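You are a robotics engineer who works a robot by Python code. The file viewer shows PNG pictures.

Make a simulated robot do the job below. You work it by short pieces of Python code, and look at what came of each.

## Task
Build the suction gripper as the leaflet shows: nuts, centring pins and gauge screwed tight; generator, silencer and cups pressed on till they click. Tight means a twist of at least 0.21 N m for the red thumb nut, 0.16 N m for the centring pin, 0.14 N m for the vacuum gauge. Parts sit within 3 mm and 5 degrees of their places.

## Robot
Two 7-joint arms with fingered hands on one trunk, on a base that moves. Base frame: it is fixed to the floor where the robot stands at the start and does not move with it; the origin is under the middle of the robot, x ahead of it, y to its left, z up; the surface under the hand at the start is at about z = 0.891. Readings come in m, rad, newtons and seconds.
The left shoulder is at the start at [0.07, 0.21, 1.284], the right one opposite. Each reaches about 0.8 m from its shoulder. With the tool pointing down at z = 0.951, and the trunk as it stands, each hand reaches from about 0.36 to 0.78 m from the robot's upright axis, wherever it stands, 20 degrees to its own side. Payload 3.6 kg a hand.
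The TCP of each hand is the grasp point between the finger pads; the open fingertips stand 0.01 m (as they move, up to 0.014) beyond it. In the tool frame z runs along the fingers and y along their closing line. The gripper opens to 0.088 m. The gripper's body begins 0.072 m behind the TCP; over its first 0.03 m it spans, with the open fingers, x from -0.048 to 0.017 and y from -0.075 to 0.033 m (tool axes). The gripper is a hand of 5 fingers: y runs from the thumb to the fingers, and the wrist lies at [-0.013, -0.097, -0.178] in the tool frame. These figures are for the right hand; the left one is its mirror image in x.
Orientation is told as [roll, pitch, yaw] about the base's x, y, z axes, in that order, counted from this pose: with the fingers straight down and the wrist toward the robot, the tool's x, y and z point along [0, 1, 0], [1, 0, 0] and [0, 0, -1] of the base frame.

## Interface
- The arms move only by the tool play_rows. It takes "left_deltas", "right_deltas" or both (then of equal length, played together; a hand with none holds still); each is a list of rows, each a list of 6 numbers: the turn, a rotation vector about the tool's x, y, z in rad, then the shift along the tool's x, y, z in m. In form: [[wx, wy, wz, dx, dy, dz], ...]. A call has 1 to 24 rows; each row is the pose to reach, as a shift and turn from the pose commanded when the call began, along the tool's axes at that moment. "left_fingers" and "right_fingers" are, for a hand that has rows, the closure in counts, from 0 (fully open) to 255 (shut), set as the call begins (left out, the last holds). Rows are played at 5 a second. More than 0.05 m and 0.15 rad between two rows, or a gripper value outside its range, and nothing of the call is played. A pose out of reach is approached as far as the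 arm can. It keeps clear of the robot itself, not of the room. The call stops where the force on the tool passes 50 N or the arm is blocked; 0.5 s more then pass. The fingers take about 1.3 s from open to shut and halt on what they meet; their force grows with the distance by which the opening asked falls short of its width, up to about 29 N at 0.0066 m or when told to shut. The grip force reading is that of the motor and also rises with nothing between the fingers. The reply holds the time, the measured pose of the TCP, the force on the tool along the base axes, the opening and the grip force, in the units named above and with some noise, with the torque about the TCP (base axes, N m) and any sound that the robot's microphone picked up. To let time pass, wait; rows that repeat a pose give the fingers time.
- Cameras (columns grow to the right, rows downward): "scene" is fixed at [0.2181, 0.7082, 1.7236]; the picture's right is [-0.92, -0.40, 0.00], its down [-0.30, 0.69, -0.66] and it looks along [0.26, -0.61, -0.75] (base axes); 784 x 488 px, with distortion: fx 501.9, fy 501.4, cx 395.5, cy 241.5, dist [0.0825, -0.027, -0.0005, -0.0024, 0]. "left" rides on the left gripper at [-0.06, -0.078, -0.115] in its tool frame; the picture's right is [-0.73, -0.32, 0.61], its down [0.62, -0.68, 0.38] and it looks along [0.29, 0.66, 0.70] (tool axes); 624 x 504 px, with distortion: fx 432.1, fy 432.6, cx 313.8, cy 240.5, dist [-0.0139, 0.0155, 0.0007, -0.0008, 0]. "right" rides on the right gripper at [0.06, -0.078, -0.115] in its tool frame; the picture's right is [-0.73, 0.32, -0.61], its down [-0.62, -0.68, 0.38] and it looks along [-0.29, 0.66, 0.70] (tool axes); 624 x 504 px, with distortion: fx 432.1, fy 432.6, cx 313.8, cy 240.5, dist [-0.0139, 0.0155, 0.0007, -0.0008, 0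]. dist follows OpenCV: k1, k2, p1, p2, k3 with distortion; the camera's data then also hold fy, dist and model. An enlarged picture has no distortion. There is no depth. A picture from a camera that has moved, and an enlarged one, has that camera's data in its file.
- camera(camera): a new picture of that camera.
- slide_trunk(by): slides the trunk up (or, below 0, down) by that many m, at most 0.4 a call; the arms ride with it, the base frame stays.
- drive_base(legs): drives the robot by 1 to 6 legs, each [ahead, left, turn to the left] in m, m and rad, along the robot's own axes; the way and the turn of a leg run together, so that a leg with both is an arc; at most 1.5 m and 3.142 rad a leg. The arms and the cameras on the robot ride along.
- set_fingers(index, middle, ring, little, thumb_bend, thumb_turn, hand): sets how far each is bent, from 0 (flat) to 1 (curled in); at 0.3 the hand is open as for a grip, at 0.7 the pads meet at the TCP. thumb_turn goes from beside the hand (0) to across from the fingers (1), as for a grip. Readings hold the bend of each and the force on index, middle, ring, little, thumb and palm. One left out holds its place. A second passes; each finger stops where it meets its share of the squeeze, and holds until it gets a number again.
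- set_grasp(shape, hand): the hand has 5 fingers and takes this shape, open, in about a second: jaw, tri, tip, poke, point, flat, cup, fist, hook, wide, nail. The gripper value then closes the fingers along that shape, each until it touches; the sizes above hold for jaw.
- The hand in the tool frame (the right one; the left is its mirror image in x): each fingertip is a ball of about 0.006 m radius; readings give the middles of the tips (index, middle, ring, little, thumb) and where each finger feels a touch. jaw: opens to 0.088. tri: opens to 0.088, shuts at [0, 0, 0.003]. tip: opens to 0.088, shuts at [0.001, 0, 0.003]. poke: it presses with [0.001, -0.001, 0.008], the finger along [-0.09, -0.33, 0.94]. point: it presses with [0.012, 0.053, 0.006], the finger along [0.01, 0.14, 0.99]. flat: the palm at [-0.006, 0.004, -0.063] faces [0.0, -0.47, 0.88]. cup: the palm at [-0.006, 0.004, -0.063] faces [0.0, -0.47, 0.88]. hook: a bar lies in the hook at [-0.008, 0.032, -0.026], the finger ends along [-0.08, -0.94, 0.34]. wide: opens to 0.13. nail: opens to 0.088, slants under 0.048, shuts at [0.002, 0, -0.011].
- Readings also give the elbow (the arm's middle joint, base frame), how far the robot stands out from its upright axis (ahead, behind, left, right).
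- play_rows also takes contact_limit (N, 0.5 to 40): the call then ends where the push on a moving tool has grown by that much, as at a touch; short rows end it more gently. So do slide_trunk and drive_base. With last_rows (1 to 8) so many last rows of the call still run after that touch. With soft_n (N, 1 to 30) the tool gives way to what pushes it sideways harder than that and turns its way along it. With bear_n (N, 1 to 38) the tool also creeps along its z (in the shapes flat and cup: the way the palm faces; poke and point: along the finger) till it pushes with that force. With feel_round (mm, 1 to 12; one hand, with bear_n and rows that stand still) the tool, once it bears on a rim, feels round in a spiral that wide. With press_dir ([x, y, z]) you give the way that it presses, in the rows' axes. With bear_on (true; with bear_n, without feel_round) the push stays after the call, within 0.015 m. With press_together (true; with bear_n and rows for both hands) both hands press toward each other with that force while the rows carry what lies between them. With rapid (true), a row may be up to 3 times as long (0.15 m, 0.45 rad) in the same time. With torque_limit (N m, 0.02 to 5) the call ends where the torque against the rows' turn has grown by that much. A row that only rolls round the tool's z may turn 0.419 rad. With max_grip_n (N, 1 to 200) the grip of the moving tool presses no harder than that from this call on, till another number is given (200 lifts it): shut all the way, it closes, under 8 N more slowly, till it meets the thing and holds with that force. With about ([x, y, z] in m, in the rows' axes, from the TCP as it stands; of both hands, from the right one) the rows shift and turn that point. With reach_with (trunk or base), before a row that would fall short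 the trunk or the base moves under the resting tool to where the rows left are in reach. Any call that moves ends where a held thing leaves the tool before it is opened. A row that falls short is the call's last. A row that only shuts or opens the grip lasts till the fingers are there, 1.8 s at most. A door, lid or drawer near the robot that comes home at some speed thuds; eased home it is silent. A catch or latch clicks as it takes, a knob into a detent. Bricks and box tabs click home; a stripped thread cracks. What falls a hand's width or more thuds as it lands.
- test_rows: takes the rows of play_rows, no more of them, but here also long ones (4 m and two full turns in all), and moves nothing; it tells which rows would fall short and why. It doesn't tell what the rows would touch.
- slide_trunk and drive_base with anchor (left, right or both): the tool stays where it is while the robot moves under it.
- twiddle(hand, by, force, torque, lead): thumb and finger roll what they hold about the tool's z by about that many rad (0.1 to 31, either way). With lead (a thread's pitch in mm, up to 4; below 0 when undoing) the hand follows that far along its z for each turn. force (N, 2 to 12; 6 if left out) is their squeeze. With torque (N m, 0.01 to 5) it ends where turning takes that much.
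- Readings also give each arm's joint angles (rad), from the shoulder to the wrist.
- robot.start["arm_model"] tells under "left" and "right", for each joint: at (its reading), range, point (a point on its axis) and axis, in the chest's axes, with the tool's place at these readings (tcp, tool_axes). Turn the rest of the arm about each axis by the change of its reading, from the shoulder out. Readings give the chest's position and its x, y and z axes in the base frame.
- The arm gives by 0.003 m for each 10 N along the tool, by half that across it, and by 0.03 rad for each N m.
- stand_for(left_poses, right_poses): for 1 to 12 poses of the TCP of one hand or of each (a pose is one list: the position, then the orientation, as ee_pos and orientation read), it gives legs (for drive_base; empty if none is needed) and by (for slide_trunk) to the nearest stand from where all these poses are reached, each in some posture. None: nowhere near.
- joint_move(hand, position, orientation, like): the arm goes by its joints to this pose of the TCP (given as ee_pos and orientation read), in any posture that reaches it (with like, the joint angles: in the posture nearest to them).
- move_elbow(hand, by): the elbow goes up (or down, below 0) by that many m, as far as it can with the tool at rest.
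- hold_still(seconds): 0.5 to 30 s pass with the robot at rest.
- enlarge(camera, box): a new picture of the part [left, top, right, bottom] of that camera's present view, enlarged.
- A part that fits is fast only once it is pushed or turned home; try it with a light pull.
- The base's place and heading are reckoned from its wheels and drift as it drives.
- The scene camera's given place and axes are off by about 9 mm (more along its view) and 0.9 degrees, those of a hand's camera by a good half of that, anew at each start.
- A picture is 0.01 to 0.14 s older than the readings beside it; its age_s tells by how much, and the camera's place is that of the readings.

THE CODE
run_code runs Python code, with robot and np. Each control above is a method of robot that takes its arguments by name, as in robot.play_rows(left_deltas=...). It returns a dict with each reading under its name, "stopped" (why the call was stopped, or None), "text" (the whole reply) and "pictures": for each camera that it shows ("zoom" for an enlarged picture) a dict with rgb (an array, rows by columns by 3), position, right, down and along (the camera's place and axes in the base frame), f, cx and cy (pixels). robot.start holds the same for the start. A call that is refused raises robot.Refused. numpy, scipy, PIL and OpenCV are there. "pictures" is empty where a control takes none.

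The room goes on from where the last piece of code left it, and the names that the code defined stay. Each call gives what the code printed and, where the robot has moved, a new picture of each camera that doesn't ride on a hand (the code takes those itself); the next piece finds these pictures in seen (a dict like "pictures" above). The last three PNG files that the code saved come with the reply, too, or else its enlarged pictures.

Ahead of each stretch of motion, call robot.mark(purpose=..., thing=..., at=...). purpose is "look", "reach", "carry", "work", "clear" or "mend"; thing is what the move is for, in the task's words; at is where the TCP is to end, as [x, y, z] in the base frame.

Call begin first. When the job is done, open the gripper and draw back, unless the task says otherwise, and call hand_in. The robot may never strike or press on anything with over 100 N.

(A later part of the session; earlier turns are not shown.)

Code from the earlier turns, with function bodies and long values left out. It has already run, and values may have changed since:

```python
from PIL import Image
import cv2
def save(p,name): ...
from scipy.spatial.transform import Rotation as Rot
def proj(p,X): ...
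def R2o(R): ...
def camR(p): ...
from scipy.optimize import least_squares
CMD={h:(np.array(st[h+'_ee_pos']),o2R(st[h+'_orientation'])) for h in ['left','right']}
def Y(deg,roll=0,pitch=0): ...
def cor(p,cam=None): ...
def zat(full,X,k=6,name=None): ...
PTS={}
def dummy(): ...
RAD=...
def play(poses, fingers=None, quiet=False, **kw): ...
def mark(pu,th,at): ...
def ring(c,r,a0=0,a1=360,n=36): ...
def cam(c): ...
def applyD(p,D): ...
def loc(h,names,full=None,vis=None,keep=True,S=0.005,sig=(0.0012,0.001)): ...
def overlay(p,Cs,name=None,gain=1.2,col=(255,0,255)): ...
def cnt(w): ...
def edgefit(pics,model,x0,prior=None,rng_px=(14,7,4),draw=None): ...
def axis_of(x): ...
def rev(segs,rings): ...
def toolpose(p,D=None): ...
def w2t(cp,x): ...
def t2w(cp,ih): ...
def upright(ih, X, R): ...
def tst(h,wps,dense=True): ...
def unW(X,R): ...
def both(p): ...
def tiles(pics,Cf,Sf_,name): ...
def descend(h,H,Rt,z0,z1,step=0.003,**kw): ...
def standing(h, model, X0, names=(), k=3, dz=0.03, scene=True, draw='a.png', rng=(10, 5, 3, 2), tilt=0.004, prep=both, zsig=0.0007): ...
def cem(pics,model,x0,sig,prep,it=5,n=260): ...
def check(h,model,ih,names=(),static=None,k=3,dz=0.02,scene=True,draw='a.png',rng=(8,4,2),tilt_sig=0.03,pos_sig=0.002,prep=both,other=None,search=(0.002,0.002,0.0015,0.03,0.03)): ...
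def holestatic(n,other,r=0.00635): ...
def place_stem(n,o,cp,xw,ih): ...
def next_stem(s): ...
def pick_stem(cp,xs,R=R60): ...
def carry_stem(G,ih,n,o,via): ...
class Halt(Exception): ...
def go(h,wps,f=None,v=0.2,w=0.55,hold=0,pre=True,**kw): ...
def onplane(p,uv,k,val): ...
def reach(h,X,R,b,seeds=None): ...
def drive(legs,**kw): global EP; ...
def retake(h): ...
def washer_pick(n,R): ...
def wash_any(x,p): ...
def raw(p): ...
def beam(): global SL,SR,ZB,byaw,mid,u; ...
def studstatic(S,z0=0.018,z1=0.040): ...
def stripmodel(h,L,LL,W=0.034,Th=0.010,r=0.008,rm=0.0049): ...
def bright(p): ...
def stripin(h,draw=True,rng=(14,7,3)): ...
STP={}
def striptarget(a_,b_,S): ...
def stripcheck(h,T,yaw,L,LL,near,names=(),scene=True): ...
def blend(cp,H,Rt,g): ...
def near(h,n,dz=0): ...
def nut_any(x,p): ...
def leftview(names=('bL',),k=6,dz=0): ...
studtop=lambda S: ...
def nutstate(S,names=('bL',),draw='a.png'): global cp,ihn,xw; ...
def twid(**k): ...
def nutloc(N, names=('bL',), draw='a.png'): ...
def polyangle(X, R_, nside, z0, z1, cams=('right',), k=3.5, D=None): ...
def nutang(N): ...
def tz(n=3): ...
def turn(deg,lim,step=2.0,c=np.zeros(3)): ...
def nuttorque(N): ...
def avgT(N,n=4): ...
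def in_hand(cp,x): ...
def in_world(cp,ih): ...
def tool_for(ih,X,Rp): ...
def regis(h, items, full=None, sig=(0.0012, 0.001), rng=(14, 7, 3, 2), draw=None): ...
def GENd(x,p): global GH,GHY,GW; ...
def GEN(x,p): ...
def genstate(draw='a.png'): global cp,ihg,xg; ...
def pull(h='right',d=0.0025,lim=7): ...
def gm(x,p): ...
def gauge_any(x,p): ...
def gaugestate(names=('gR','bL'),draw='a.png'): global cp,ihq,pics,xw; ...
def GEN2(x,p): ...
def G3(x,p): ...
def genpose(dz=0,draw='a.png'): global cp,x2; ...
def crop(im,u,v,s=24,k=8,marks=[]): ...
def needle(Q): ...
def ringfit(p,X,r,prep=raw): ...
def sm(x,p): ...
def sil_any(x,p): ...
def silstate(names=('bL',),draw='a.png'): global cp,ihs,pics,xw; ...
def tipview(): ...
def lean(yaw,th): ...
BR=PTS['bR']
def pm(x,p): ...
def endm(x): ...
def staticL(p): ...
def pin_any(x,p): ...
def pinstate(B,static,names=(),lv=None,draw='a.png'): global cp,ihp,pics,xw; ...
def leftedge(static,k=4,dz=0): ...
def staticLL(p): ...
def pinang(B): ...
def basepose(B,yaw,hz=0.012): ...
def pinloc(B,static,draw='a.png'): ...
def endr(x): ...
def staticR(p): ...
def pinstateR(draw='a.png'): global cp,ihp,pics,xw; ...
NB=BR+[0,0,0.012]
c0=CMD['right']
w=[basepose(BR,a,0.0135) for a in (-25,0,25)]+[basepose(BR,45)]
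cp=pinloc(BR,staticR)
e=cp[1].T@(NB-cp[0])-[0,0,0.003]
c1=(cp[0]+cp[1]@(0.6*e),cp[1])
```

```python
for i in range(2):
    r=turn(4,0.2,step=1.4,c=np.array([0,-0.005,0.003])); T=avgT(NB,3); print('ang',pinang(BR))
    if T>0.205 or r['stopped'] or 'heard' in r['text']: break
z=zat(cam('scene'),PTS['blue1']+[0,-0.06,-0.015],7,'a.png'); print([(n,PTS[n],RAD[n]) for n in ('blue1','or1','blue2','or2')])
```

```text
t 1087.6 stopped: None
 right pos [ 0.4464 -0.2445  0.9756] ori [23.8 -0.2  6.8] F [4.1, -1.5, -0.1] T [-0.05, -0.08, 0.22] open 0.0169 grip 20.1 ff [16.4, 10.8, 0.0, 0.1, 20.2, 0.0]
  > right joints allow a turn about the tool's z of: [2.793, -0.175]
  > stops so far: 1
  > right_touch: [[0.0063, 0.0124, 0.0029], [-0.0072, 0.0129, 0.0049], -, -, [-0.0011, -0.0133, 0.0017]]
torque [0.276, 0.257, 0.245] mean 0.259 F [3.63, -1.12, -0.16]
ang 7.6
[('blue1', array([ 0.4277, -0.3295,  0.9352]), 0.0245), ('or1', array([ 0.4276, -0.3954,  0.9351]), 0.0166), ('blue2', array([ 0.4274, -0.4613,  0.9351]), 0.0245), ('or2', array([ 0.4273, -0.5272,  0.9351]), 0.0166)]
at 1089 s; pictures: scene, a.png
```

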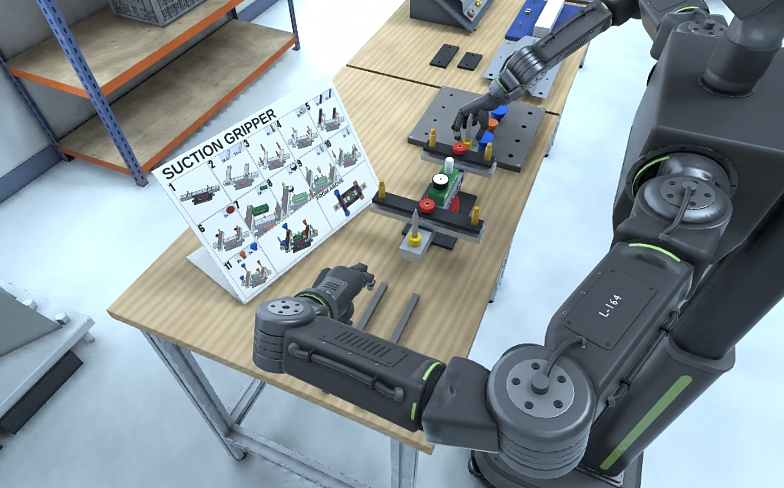

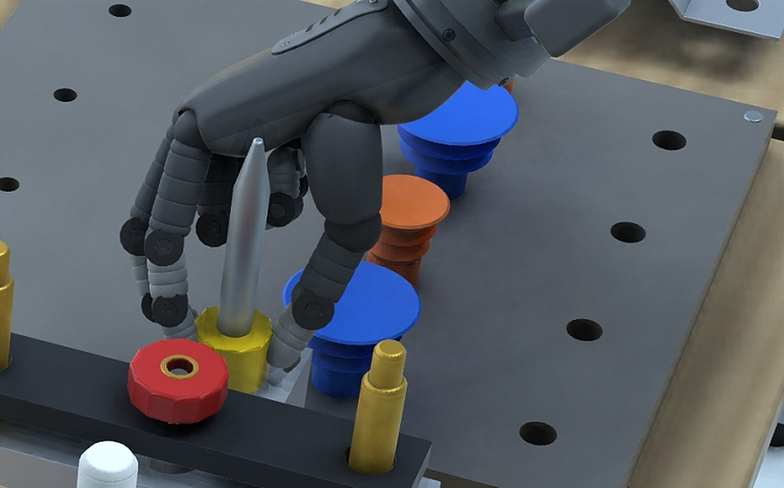

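```python
c0=CMD['right']; back=-c0[1][:,2]
mark('clear','centring pin',c0[0]+back*0.035)
r=play({'right':[c0]*2},fingers={'right':cnt(0.064)},quiet=True)
C1=PTS['blue1'].copy()
mark('reach','blue cup',C1+[0,0,0.022])
w=[(c0[0]+back*0.022+[0,-0.006,0],c0[1]),(np.array([0.44,-0.295,1.0]),lean(20,12)),(C1+[0,0.002,0.04],Y(37)),(C1+[0,0,0.022],Y(40))]
r=go('right',w,hold=2,v=0.12)
full=cam('right'); cp,D=loc('right',['blue1'],full,keep=False); save(full,'a.png'); zr=zat(full,C1+[0,0,-0.015],2.6,'b.png'); sf=cam('scene'); zs=zat(sf,PTS['blue2']+[0,0.02,-0.015],10,'c.png')
```

```text
t 1094.4 stopped: None
 right pos [ 0.4242 -0.3316  0.9584] ori [-0.1  0.1 39.5] F [0.2, -0.3, 0.5] T [-0.02, 0.02, 0.01] open 0.0628 grip 0.0 ff [0.0, 0.0, 0.0, 0.0, 0.1, 0.1]
  > right joints allow a turn about the tool's z of: [0.0, -2.443]
  > stops so far: 1
  > right_mean force: [-0.01, -0.22, 0.08]
r blue1 d [-1.6 -0.6] r 24.84 res 0.07  | 
loc right 1 D [ 0.2  0.2 -0.   1.  -0.9  0.3] res 1.0 tool [ 0.4262 -0.3284  0.9581] [-0.22  0.02 39.68]
at 1094 s; pictures: scene, a.png, b.png, c.png
```

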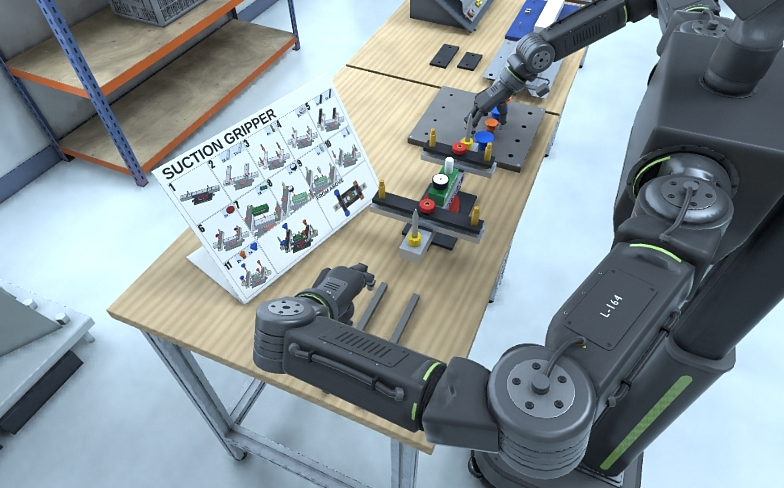

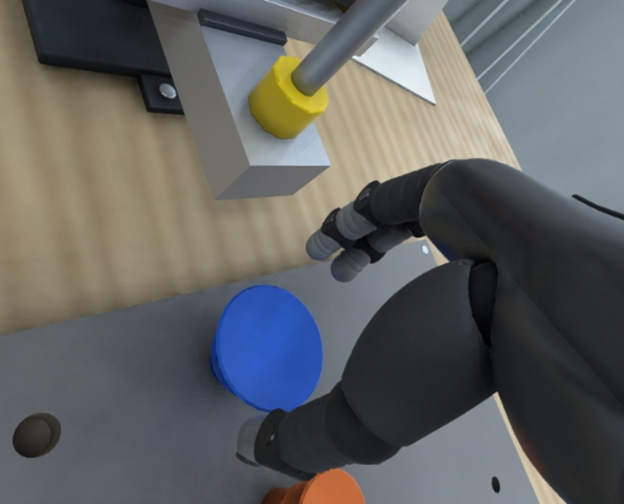

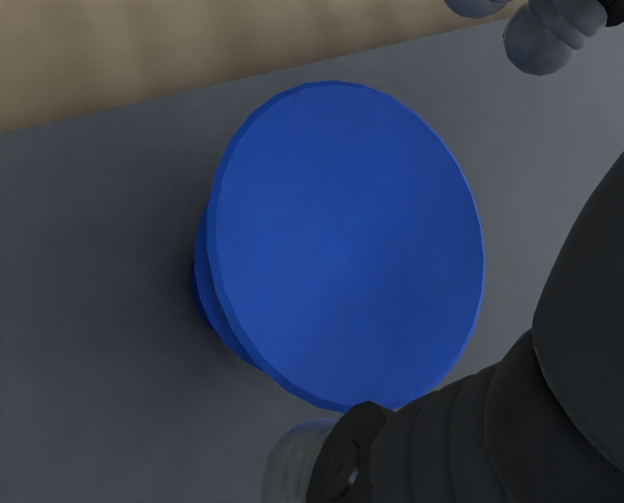

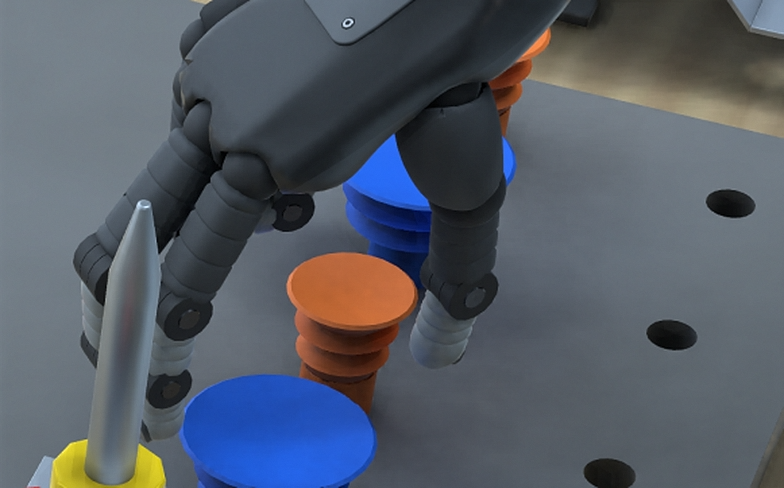

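```python
zs=cor(zat(sf,PTS['blue1']+[0,-0.03,-0.018],12)); 
def prof(z,C,name):
    # silhouette half-widths and the near edges of the rings
    q=dict(z); u,v=proj(z,C+[0,0,-0.018])[0]; k=3; q['rgb']=cv2.warpAffine(z['rgb'],np.array([[k,0,390-k*u],[0,k,300-k*v]]),(780,600),flags=cv2.INTER_CUBIC); q.update(f=z['f']*k,cx=(z['cx']-u)*k+390,cy=(z['cy']-v)*k+300); return q
qb=prof(zs,PTS['blue1'],''); qo=prof(zs,PTS['or1'],'')
Image.fromarray(np.clip(qb['rgb']*1.4,0,255).astype(np.uint8)).save('a.png'); Image.fromarray(np.clip(qo['rgb']*1.4,0,255).astype(np.uint8)).save('b.png')
print(qb['f']/np.linalg.norm(qb['position']-C1)/1000)
z=zat(cam('left'),PTS['or1']+[0,0,-0.015],10,'c.png')
```

```text
13.740632127025863
at 1094 s; pictures: a.png, b.png, c.png
```

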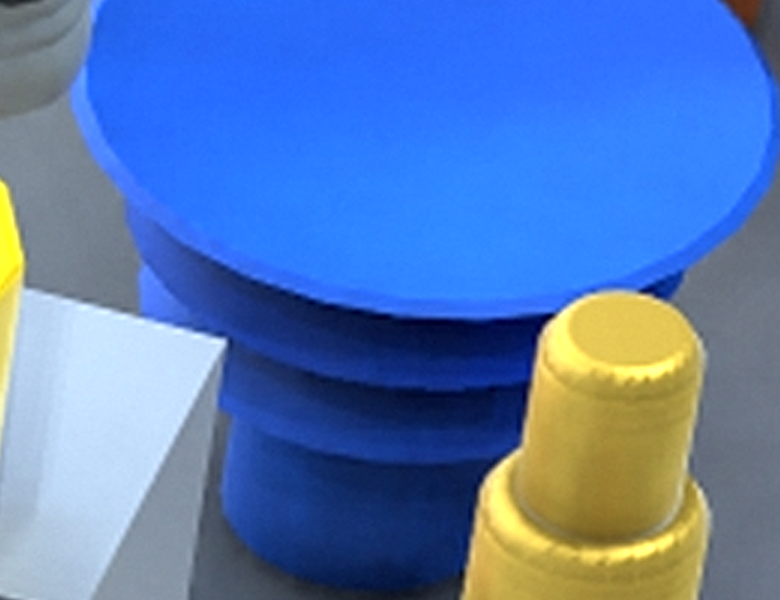

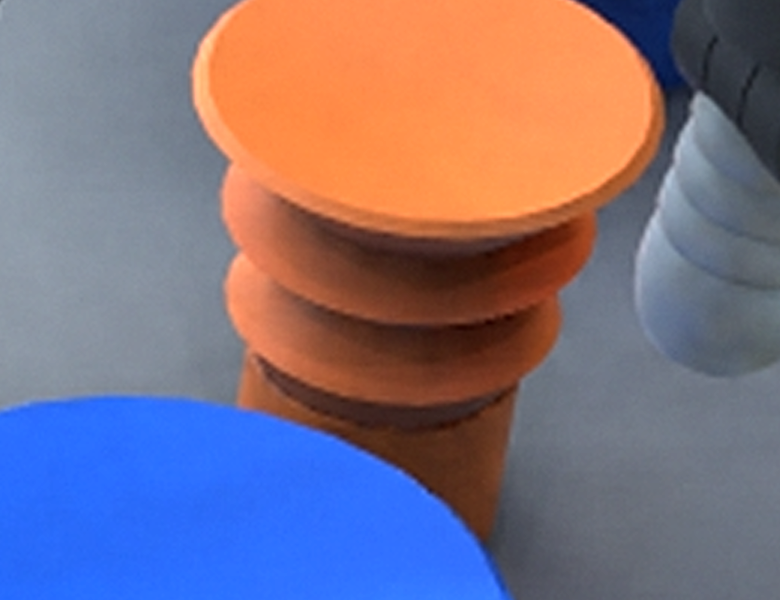

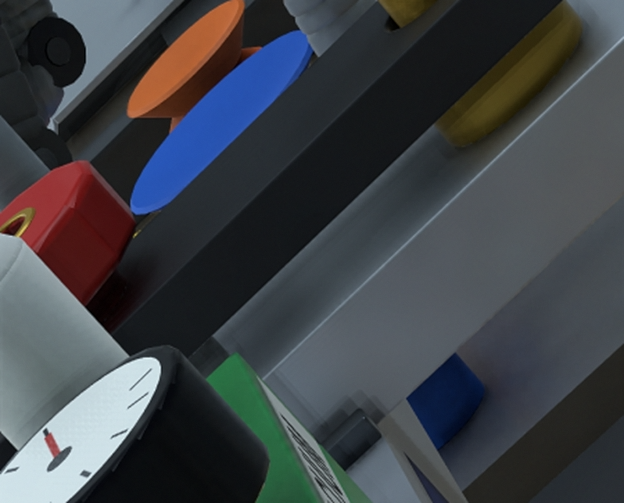

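```python
def ringrz(q,C,pts,r0,z0):
    def f(x):
        uv=proj(q,ring(C+[0,0,x[1]],x[0],n=720)); return [np.linalg.norm(uv-p,axis=1).min() for p in np.array(pts,float)]
    s=least_squares(f,[r0,z0],x_scale=1e-3); return (s.x*1e3).round(1),s.fun.round(1)
O=PTS['or1']; B=PTS['blue1']
print('o lip',ringrz(qo,O,[(194,80),(664,115),(430,237)],0.017,-0.001))
print('o r1',ringrz(qo,O,[(222,205),(597,232),(410,324)],0.0136,-0.011))
print('o r2',ringrz(qo,O,[(226,295),(562,320),(395,404)],0.0122,-0.019))
print('o neck top',ringrz(qo,O,[(248,350),(520,382),(390,428)],0.010,-0.023))
print('b lip',ringrz(qb,B,[(72,90),(430,318),(200,250)],0.025,-0.001))
print('b r1',ringrz(qb,B,[(125,205),(430,390),(230,335)],0.02,-0.011))
print('b r2',ringrz(qb,B,[(138,290),(410,463),(250,425)],0.018,-0.019))
print('b neck',ringrz(qb,B,[(222,495),(380,588),(270,560)],0.010,-0.035))
dummy()
```

```text
o lip (array([16.9, -0.1]), array([4.5, 3.6, 1.5]))
o r1 (array([ 13.6, -10.1]), array([4.4, 3.6, 1.4]))
o r2 (array([ 12.3, -18. ]), array([4.6, 3.4, 1.8]))
o neck top (array([ 10.4, -21.7]), array([3.8, 3.3, 0.8]))
b lip (array([24.5, -0.5]), array([0.9, 1.8, 2. ]))
b r1 (array([ 19.6, -10.4]), array([0.2, 2.3, 2.1]))
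b r2 (array([ 17.7, -18.5]), array([0.4, 0.5, 1. ]))
b neck (array([  9.6, -36. ]), array([0.3, 0.7, 0.8]))
at 1094 s; pictures: d.png
```

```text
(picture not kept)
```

```python
def cupmodel(Rr):
    A=rev([],[(0,Rr-0.0002,0,360)])
    S=rev([(-0.034,-0.028,0.01,0.01,6)],[(0,Rr-0.0002,0,360),(-0.0103,0.8*Rr-0.0002,-60,60),(-0.0183,0.72*Rr-0.0002,-55,55),(-0.036,0.0098,-70,70)])
    return lambda x,p:(A if p['cam']=='right' else S)(x,p)
BLUE=cupmodel(0.025); ORAN=cupmodel(0.017); HC=0.036
CMD['right']=cp; G=np.r_[cp[0][:2]+0.7*(C1[:2]-cp[0][:2]),C1[2]-0.011]
mark('reach','blue cup',G)
r=go('right',[(G,cp[1])],v=0.05,hold=1)
cp,D=loc('right',['blue1'],keep=False); ihc=w2t(cp,np.r_[C1,0,0]); print(ihc)
assert np.abs(ihc[0][:2]).max()<0.003
CMD['right']=cp; c0=cp
r=play({'right':[c0]*5},fingers={'right':255},max_grip_n=9)
save(cam('right'),'a.png'); z=zat(cam('scene'),C1+[0,0,-0.01],10,'b.png')
```

```text
t 1096.0 stopped: None
 right pos [ 0.4272 -0.3335  0.9231] ori [-0.1  0.1 39.5] F [0.9, -0.2, 0.8] T [-0.02, 0.0, 0.01] open 0.0628 grip 0.0 ff [0.0, 0.0, 0.0, 0.1, 0.1, 0.0]
  > right joints allow a turn about the tool's z of: [0.0, 0.0]
  > stops so far: 1
r blue1 d [-2.1  0.8] r 24.55 res 0.08  | 
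loc right 1 D [-0.   0.3 -0.1  1.6  0.2 -0.1] res 1.6 tool [ 0.4293 -0.3282  0.9237] [-0.2   0.03 39.65]
(array([-0.    , -0.002 , -0.0115]), array([-0.0035, -0.0005, -1.    ]))
t 1098.6 stopped: None
 right pos [ 0.4273 -0.3337  0.923 ] ori [-0.1  0.1 39.5] F [-0.2, -0.3, -0.2] T [-0.01, 0.01, -0.03] open 0.0333 grip 7.7 ff [3.4, 3.8, 0.1, 0.1, 6.9, 0.0]
  > right joints allow a turn about the tool's z of: [0.0, 0.0]
  > stops so far: 1
  > right_mean force: [-0.1, 0.1, -0.08]
  > right_touch: [[0.0061, 0.0176, 0.0022], [-0.0056, 0.0183, 0.0019], -, -, [0.0001, -0.0198, -0.0019]]
at 1099 s; pictures: scene, a.png, b.png
```

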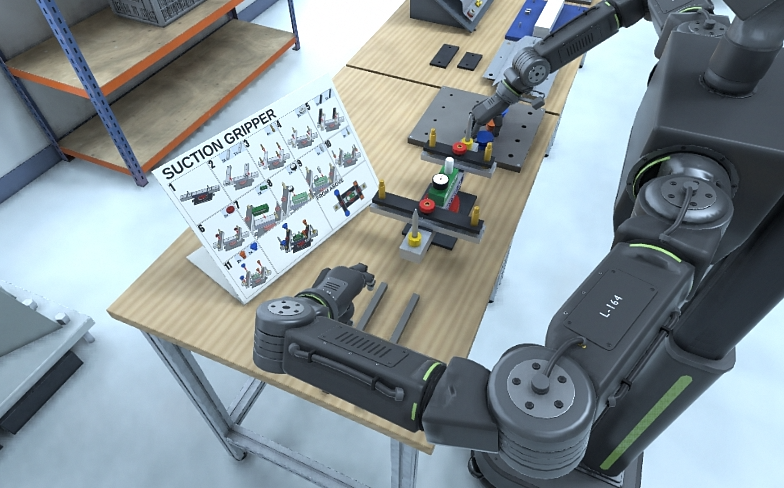

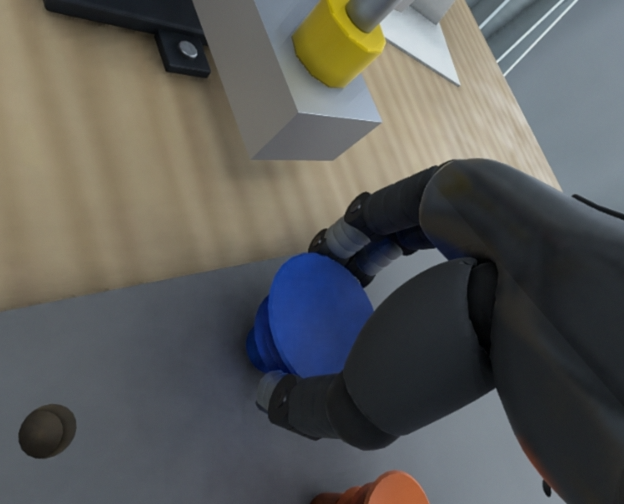

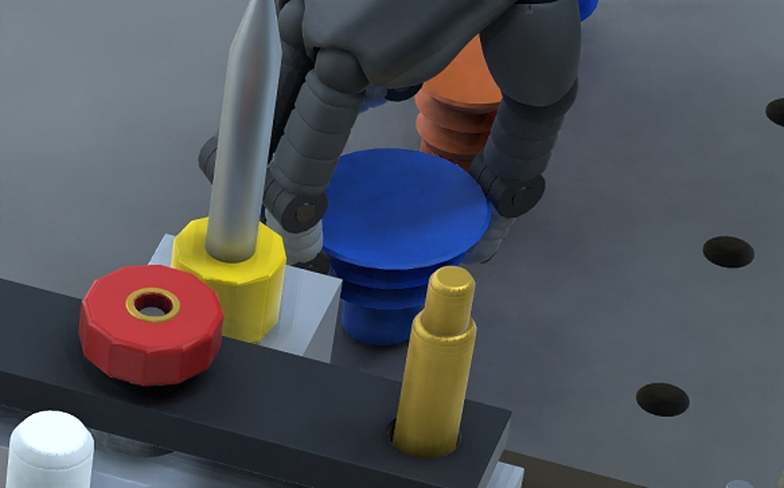

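```python
def cupmodel(Rr):
    A=rev([],[(0,Rr-0.0002,-170,55),(-0.0103,0.8*Rr-0.0002,-50,40),(-0.0183,0.72*Rr-0.0002,-40,40),(-0.036,0.0098,-50,50)])
    S=rev([(-0.034,-0.028,0.01,0.01,6)],[(0,Rr-0.0002,0,360),(-0.0103,0.8*Rr-0.0002,-60,60),(-0.0183,0.72*Rr-0.0002,-55,55),(-0.036,0.0098,-70,70)])
    L=rev([(-0.035,-0.024,0.01,0.01,8)],[(0,Rr-0.0002,0,360),(-0.036,0.0098,-70,70)])
    return lambda x,p:{'right':A,'scene':S,'left':L}[p['cam']](x,p)
BLUE=cupmodel(0.025); ORAN=cupmodel(0.017)
print({k:v for k,v in STP.items()})
mark('carry','blue cup',np.r_[STP['hLF'][:2],1.055])
r=play({'right':[(c0[0]+[0,0,z_],c0[1]) for z_ in (0.002,0.006,0.013,0.024,0.036,0.045)]})
cp,xw,ihc,pics=check('right',BLUE,ihc,names=[],k=2.6,dz=-0.015,prep=both,search=None,rng=(14,6,3,2),draw='a.png')
z=zat(cam('scene'),C1+[0,0,0.0],10,'b.png')
```

```text
{'hSN': array([ 0.3824, -0.1747,  0.9774,  0.0015, -0.0025]), 'hSF': array([ 0.5119, -0.1739,  0.9774, -0.0005, -0.0018]), 'hLN': array([0.3489, 0.0229, 0.977 , 0.0012, 0.0019]), 'hLF': array([ 0.5482,  0.0261,  0.9773, -0.0021,  0.003 ])}
t 1100.3 stopped: None
 right pos [ 0.4253 -0.3339  0.9683] ori [ 0.1 -0.1 40. ] F [-0.5, -0.5, 0.0] T [-0.02, 0.0, 0.0] open 0.0333 grip 8.7 ff [4.2, 4.5, 0.0, 0.2, 8.4, 0.0]
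  > right joints allow a turn about the tool's z of: [1.92, -2.269]
  > stops so far: 1
  > right_touch: [[0.0063, 0.0173, 0.0027], [-0.0061, 0.0184, 0.0021], -, -, [0.0004, -0.0184, -0.0008]]
D [ 0.2 -0.   0.   0.  -0.3  1.1] part [ 0.4243 -0.3294  0.9824] tilt [-3.2 -1.3] in hand [ 0.001  -0.0032 -0.0134] [ 0.0204 -0.0566 -0.9982]
at 1100 s; pictures: scene, a.png, b.png
```

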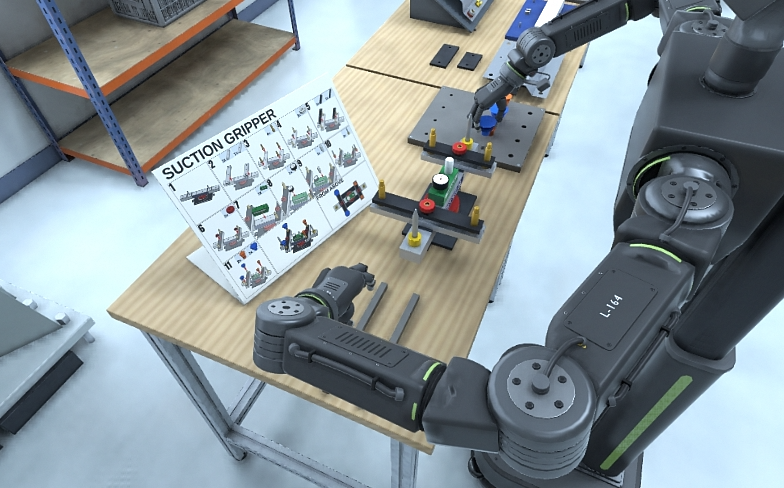

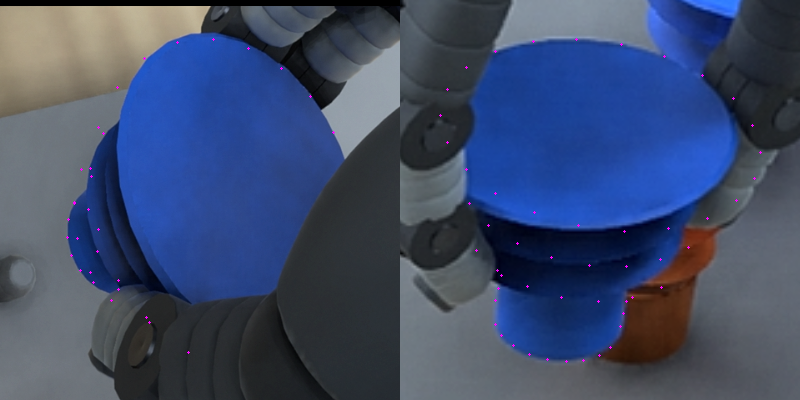

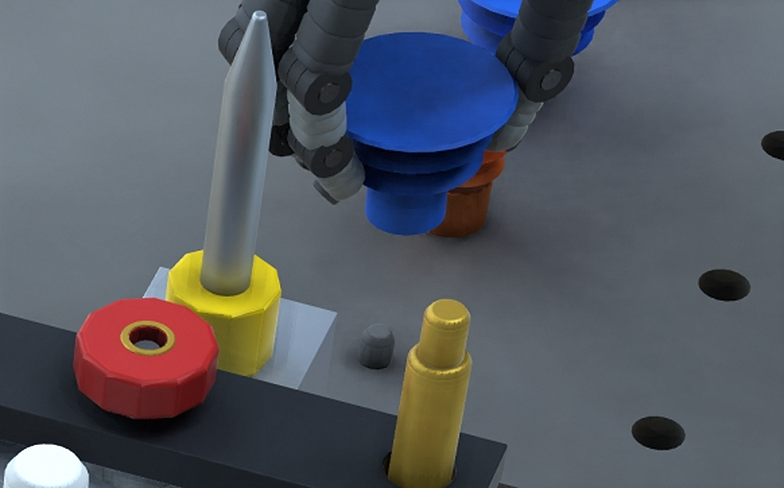

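```python
ZN=1.0385
def nip(n): s=STP[n]; return np.r_[s[:2]+s[3:5]*(ZN-s[2])*0.5,ZN]
NP_=nip('hLF')
CMD['right']=cp
Hc,Rc_=upright(ihc,NP_+[0,0,HC],Y(50)); print(Hc,np.degrees(R2o(Rc_)))
w=[(np.array([0.431,-0.328,1.03]),Y(40)),(np.array([0.47,-0.30,1.092]),Y(42)),(np.array([0.52,-0.17,1.106]),Rc_),(Hc+[-0.004,-0.035,0.038],Rc_),(Hc+[0,0,0.009],Rc_)]
r=go('right',w,hold=2)
full=cam('right'); save(full,'a.png'); zs=zat(cam('scene'),NP_+[0,0,0.01],8,'b.png'); z=zat(cam('left'),NP_+[0,0,0.01],5,'c.png')
```

```text
[0.5503 0.0276 1.0609] [ 1.1716  3.2442 50.0332]
t 1104.4 stopped: None
 right pos [0.5519 0.0212 1.0701] ori [ 1.2  3.3 49.7] F [0.5, -0.1, -0.7] T [-0.03, -0.01, 0.0] open 0.0318 grip 9.3 ff [4.6, 3.2, 0.0, 0.1, 8.2, 0.0]
  > right joints allow a turn about the tool's z of: [1.745, -1.222]
  > stops so far: 1
  > right_mean force: [0.11, 0.01, -0.49]
  > right_touch: [[0.0074, 0.017, 0.002], [-0.0061, 0.0179, 0.0021], -, -, [-0.0009, -0.0183, -0.0014]]
at 1104 s; pictures: scene, a.png, b.png, c.png
```

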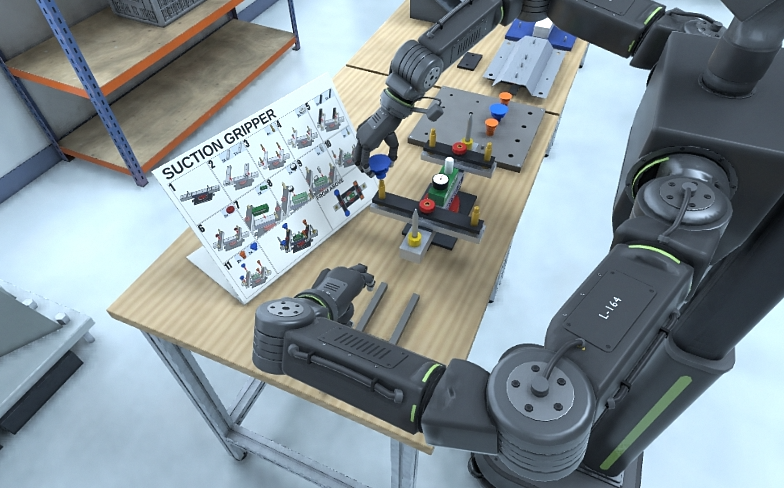

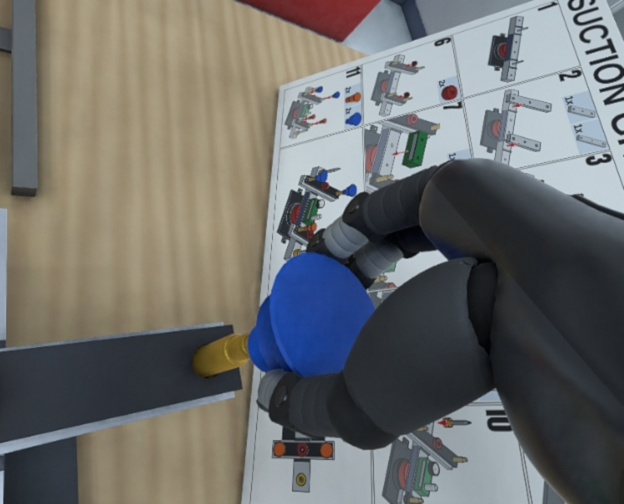

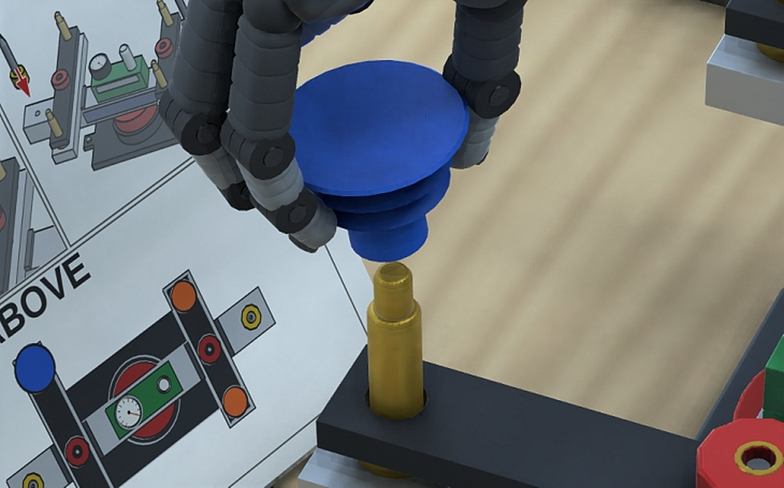

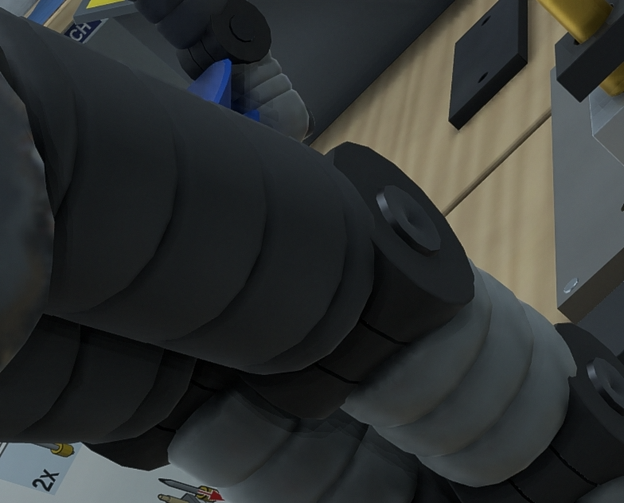

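```python
STR=rev([(-0.040,-0.013,0.007,0.007,14)],[(-0.0125,0.007,-70,70),(-0.0435,0.007,-60,60)])
STS=rev([(-0.040,-0.013,0.007,0.007,14),(-0.009,-0.003,0.005,0.005,6)],[(-0.0435,0.007,-60,60)])
def cupstate(model,NP,draw='a.png',left=False,srch=False):
    global cp,xw,ihc,pics,NPm
    h='right'; full=cam(h); sig=np.r_[[0.0012]*3,[0.001]*3]
    x0=t2w(toolpose(full,np.zeros(6)),ihc); z=cor(zat(full,x0[:3]*0.5+NP*0.5+[0,0,-0.012],2.2)); pics=[z,cor(zat(cam('scene'),NP+[0,0,0.005],6))]
    if left: pics.append(cor(zat(cam('left'),NP+[0,0,0.005],4)))
    Rc=camR(z); o=z['position']
    def parts(x,p): return model(x[:5],p),(STR if p['cam']==h else STS)(np.r_[x[11:13],NP[2],0,0],p)
    def m(x,p):
        a,b=parts(x,p); Cs=a+b
        if p['cam']=='scene': return Cs
        if p['cam']=='left': return [C+x[13:16] for C in Cs]
        D=x[5:11]; Rm=Rc@Rot.from_rotvec(-D[:3]).as_matrix()@Rc.T; return [(C-o-Rc@D[3:])@Rm.T+o for C in Cs]
    def prior(x):
        a,b=w2t(toolpose(full,x[5:11]),x[:5]); return np.r_[(a-ihc[0])/0.0015,(b-ihc[1])/0.04,x[5:11]/sig,(x[11:13]-NP[:2])/0.0006,x[13:16]/0.001]
    P=[both(p) for p in pics]; P[1]['sc']=1.3
    x=edgefit(P,m,np.r_[x0,np.zeros(6),NP[:2],0,0,0],prior=prior,rng_px=(14,8,4,2)); D=x[5:11]; xw=x[:5]; cp=toolpose(full,D); ihc=w2t(cp,xw); NPm=np.r_[x[11:13],NP[2]]
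    if draw: tiles(pics,lambda p:m(x,p),lambda p:[],draw)
    print('D',(D*1e3).round(1),'cup',xw[:3],'tilt',np.degrees(xw[3:5]).round(1),'in hand',ihc[0],ihc[1],'stem d',((NPm-NP)*1e3).round(1)); print('cup foot from nipple top',((xw[:3]-HC*axis_of(xw)-NPm)*1e3).round(1))
cupstate(BLUE,NP_); cupstate(BLUE,NP_)
```

```text
D [-0.2  0.2 -0.1  0.1  1.1  0.5] cup [0.5506 0.0248 1.0849] tilt [-0.5  0.9] in hand [ 0.0019 -0.0038 -0.0152] [ 0.0342 -0.0504 -0.9981] stem d [-0.3  0.6  0. ]
cup foot from nipple top [ 3.  -2.6 10.4]
D [-0.2  0.2 -0.1 -0.   1.1  0.7] cup [0.5505 0.0248 1.0848] tilt [-0.5  0.9] in hand [ 0.0019 -0.004  -0.0153] [ 0.0342 -0.0513 -0.9981] stem d [-0.3  0.6  0. ]
cup foot from nipple top [ 3.  -2.6 10.3]
at 1104 s; pictures: a.png
```

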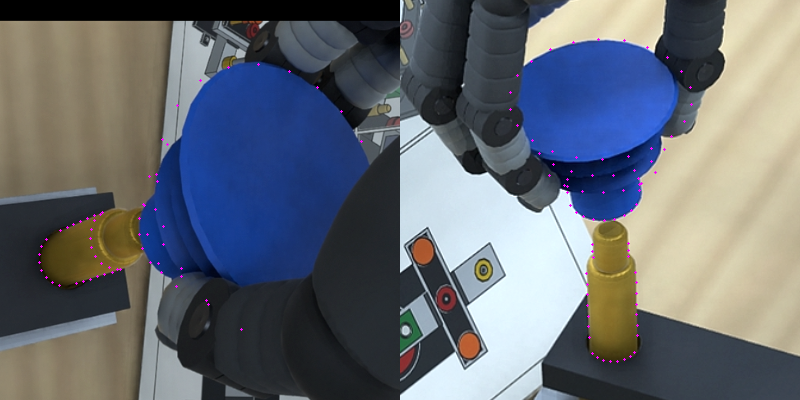

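```python
full=cam('right'); D=np.array([-0.2,0.2,-0.1,0,1.1,0.7])*1e-3
zr=applyD(cor(zat(full,xw[:3]+[0,0,-0.02],3.0)),D); zs=cor(zat(cam('scene'),xw[:3]+[0,0,-0.025],13))
def bigov(p,x,Rr,name):
    q=dict(p); g=1.6
    for (z_,r_),col in zip([(0,Rr),(-0.0103,0.8*Rr),(-0.0183,0.72*Rr),(-0.036,0.01)],[(255,0,255),(0,255,0),(255,255,0),(255,0,0)]):
        q['rgb']=overlay(q,rev([],[(z_,r_,0,360)])(x,p),gain=g,col=col); g=1
    Image.fromarray(q['rgb']).save(name)
bigov(zr,xw,0.025,'a.png'); bigov(zs,xw,0.025,'b.png')
```

```text
at 1104 s; pictures: a.png, b.png
```

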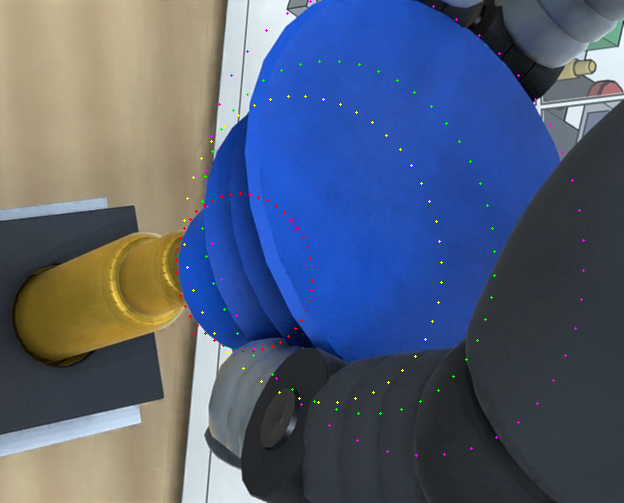

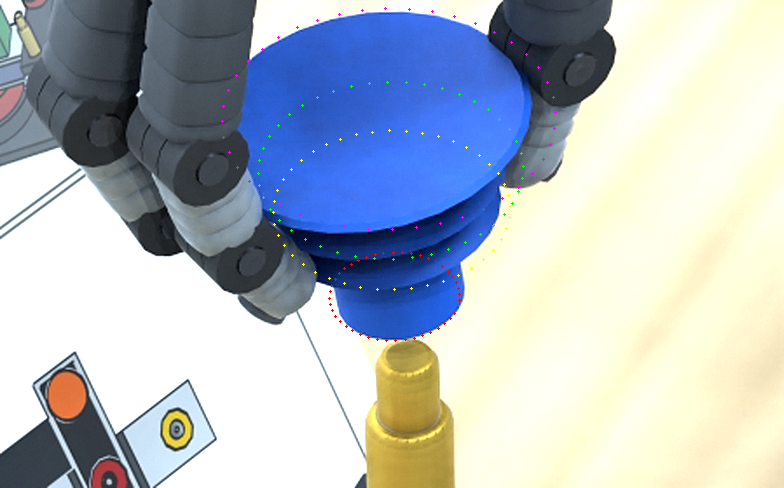

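```python
def ptsfit(obs,x0,Rr):
    def f(x):
        r=[]
        for p,(z_,r_),pts in obs:
            a=axis_of(x); e=np.cross(a,[1,0,0]); e/=np.linalg.norm(e); g=np.cross(a,e); t=np.linspace(0,2*np.pi,1500)
            uv=proj(p,x[:3]+a*z_+r_*(np.outer(np.cos(t),e)+np.outer(np.sin(t),g))); r+=[np.linalg.norm(uv-q,axis=1).min() for q in np.array(pts,float)]
        return np.array(r)
    s=least_squares(f,x0,x_scale=[1e-3]*3+[0.03]*2,diff_step=None); print(s.fun.round(1)); return s.x
obs=[(zs,(0,0.0248),[(400,12),(530,100),(350,233),(500,175),(280,218),(260,48)]),(zr,(0,0.0248),[(246,150),(257,230),(300,325),(275,35),(500,60),(555,160)]),(zs,(-0.036,0.0098),[(400,338),(463,290),(340,315)]),(zr,(-0.036,0.0098),[(182,250),(210,335)])]
x1=ptsfit(obs,np.r_[xw[:3]+[0.003,0.002,0],0.2,0.1],0.025); print(x1[:3],np.degrees(np.arctan(x1[3:])),w2t(cp,x1))
bigov(zr,x1,0.025,'a.png'); bigov(zs,x1,0.025,'b.png')
```

```text
[2.2 0.7 1.3 4.2 5.3 0.4 1.6 1.5 1.7 1.9 2.4 6.9 1.6 0.2 0.5 4.5 4.1]
[0.5538 0.026  1.0842] [5.8644 3.8065] (array([ 0.0002, -0.0009, -0.015 ]), array([-0.0177,  0.0588, -0.9981]))
at 1104 s; pictures: a.png, b.png
```

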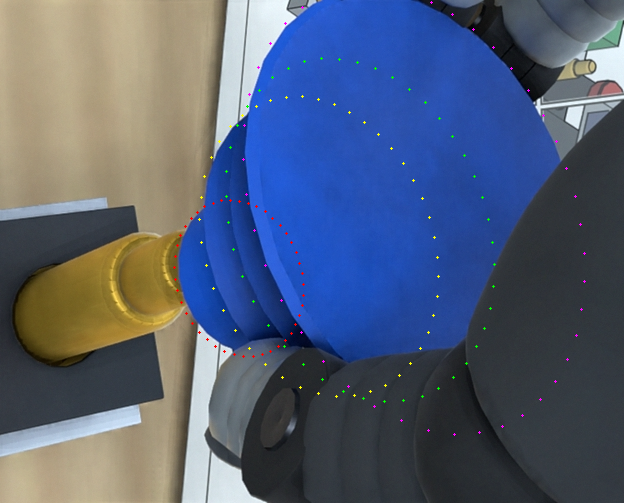

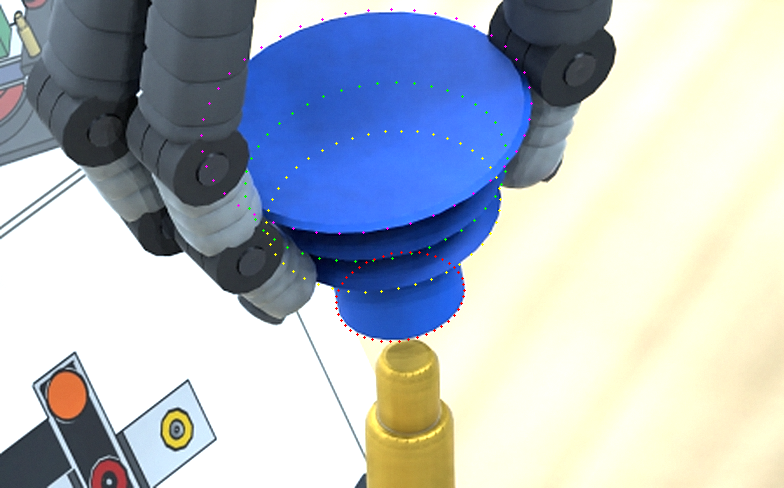

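```python
def cupmodel(Rr):
    A=rev([],[(0,Rr,-165,-20),(-0.0006,Rr,-20,30),(-0.0103,0.8*Rr,-50,30),(-0.0183,0.72*Rr,-65,25),(-0.036,0.0097,-55,45)])
    S=rev([(-0.034,-0.031,0.0098,0.0098,4)],[(0,Rr,60,215),(-0.0006,Rr,-50,60),(-0.0103,0.8*Rr,-35,65),(-0.0183,0.72*Rr,-30,80),(-0.036,0.0097,-85,85)])
    L=rev([(-0.035,-0.024,0.0098,0.0098,8)],[(0,Rr,0,360),(-0.036,0.0097,-70,70)])
    return lambda x,p:{'right':A,'scene':S,'left':L}[p['cam']](x,p)
BLUE=cupmodel(0.0246); ORAN=cupmodel(0.0168)
ihc=w2t(cp,x1); cupstate(BLUE,NP_)
```

```text
D [-0.1  0.5 -0.1 -0.1  1.   0.3] cup [0.5537 0.0262 1.0845] tilt [5.8 3.7] in hand [ 0.0002 -0.0006 -0.0149] [-0.0177  0.0575 -0.9982] stem d [-0.4  0.7  0. ]
cup foot from nipple top [ 2.3 -3.  10.2]
at 1104 s; pictures: a.png
```

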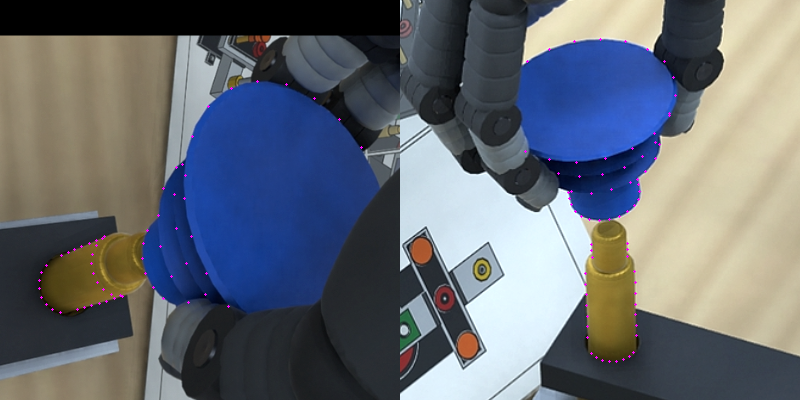

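```python
def cupto(g):
    off=(xw[:3]-HC*axis_of(xw)-NPm); CMD['right']=cp
    H,Rt=upright(ihc,NPm+np.r_[(1-g)*off[:2],HC],cp[1]); return H,Rt,off[2]
H,Rt,z0=cupto(0.85)
r=go('right',[(H+[0,0,0.0035],Rt)],hold=2,w=0.25)
NP_=NPm.copy(); cupstate(BLUE,NP_)
```

```text
t 1105.6 stopped: None
 right pos [0.5465 0.023  1.0638] ori [-0.6 -3.3 49.7] F [-0.5, -0.9, 0.6] T [-0.01, 0.0, -0.02] open 0.0318 grip 9.9 ff [4.8, 3.2, 0.0, 0.0, 8.2, 0.1]
  > right joints allow a turn about the tool's z of: [1.92, -1.396]
  > stops so far: 1
  > right_mean force: [-0.11, 0.75, 0.18]
  > right_touch: [[0.0063, 0.0163, 0.002], [-0.0067, 0.018, 0.0016], -, -, [0.0001, -0.0184, 0.0]]
D [ 0.5  0.4 -0.  -0.  -0.8  0.8] cup [0.5479 0.0267 1.0786] tilt [0.1 0. ] in hand [ 0.0002 -0.0006 -0.0151] [-0.0167  0.0579 -0.9982] stem d [-0.  -0.1  0. ]
cup foot from nipple top [ 0.  -0.2  4.1]
at 1106 s; pictures: scene, a.png
```

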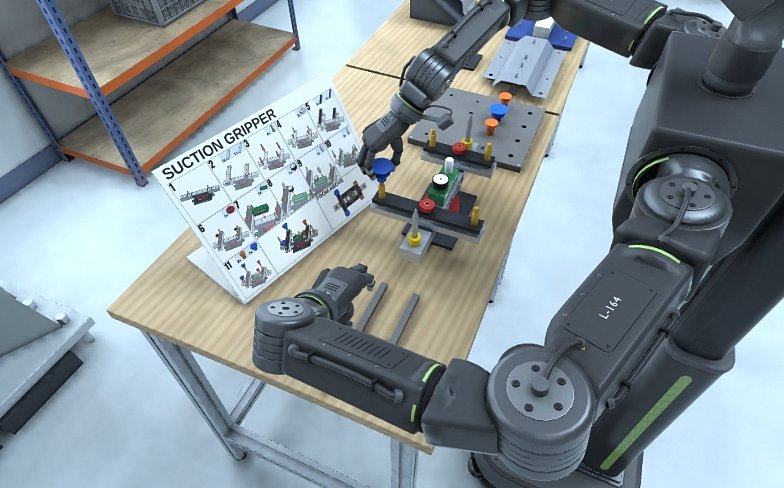

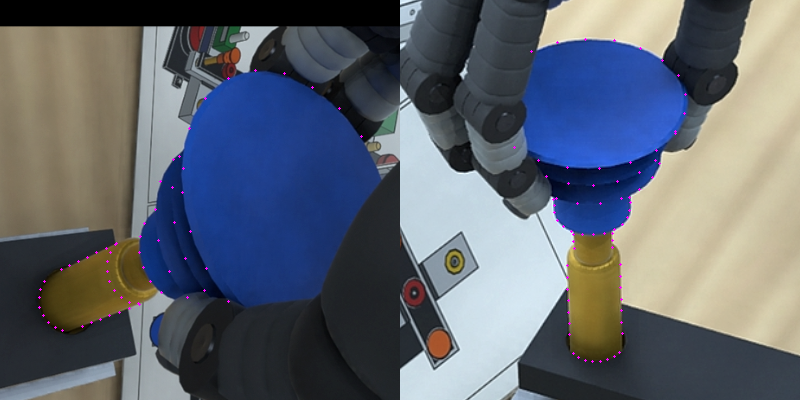

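```python
CMD['right']=cp
r=descend('right',cp[0]-[0,0,0.0041],cp[1],0.0041,-0.013,step=0.002,contact_limit=3)
cupstate(BLUE,NP_)
```

```text
t 1107.4 stopped: stopped in row 7 (right hand): the force on the tool changed by as much as was asked; the commanded pose now lies on the row's line, as far along as the tool got
 right pos [0.5482 0.0219 1.0571] ori [-0.6 -3.3 49.7] F [1.5, 0.5, -0.7] T [0.02, 0.0, 0.01] open 0.0318 grip 8.8 ff [5.3, 5.2, 0.0, 0.0, 8.3, 0.0]
  > right joints allow a turn about the tool's z of: [1.92, -1.396]
  > stops so far: 1
  > stopped in row 7 (right hand): the force on the tool changed by as much as was asked; the commanded pose now lies on the row's line, as far along as the tool got
  > right_touch: [[0.0059, 0.0181, 0.0021], [-0.0066, 0.0181, 0.0022], -, -, [-0.0002, -0.0194, -0.0008]]
D [ 0.5  0.3  0.  -0.3 -0.9  0.9] cup [0.5473 0.0267 1.0723] tilt [-0.7 -0.4] in hand [ 0.0001 -0.0005 -0.0153] [-0.0098  0.0437 -0.999 ] stem d [-0. -0.  0.]
cup foot from nipple top [-0.   0.  -2.2]
at 1107 s; pictures: scene, a.png
```

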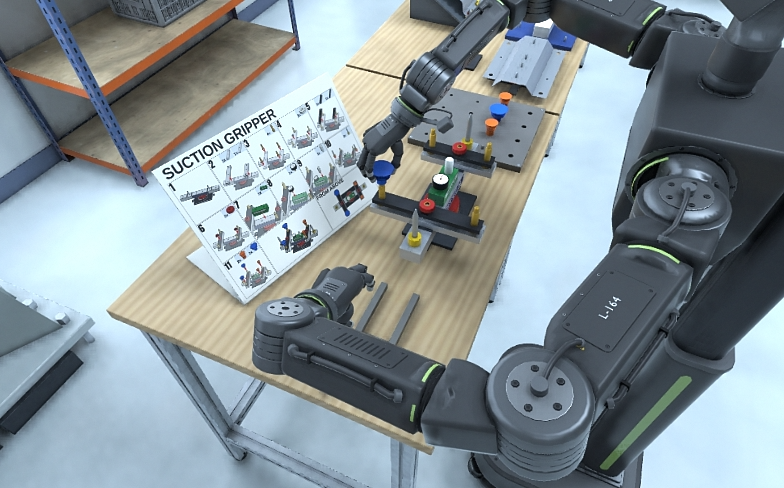

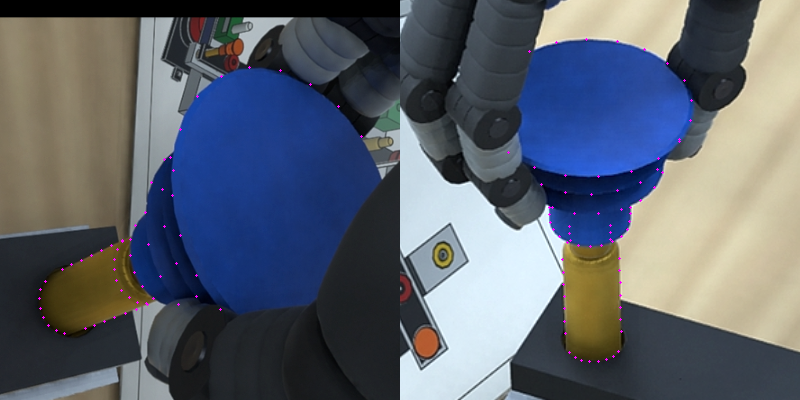

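```python
mark('work','blue cup',cp[0]-[0,0,0.009])
c0=CMD['right']
r=play({'right':[(c0[0]+[0.0003,0,0],c0[1])]*7},bear_n=5,max_grip_n=12)
cupstate(BLUE,NP_)
```

```text
t 1109.1 stopped: None
 right pos [0.5468 0.0223 1.0548] ori [-0.6 -3.3 49.7] F [-0.6, -0.4, 4.4] T [0.01, 0.06, 0.01] open 0.0311 grip 12.2 ff [6.4, 5.0, 0.0, 0.1, 11.0, 0.2]
  > right joints allow a turn about the tool's z of: [2.094, -1.396]
  > stops so far: 1
  > right_mean force: [0.51, 0.43, 3.24]
  > right_touch: [[0.0055, 0.0164, 0.0025], [-0.0057, 0.0186, 0.0019], -, -, [-0.0008, -0.018, 0.0013]]
D [ 0.3  0.5 -0.1  0.3 -0.6  0.4] cup [0.5478 0.0266 1.0703] tilt [ 0.  -0.6] in hand [-0.0002 -0.0002 -0.0161] [-0.0199  0.0511 -0.9985] stem d [-0.1  0.1  0. ]
cup foot from nipple top [ 0.1 -0.  -4.2]
at 1109 s; pictures: scene, a.png
```

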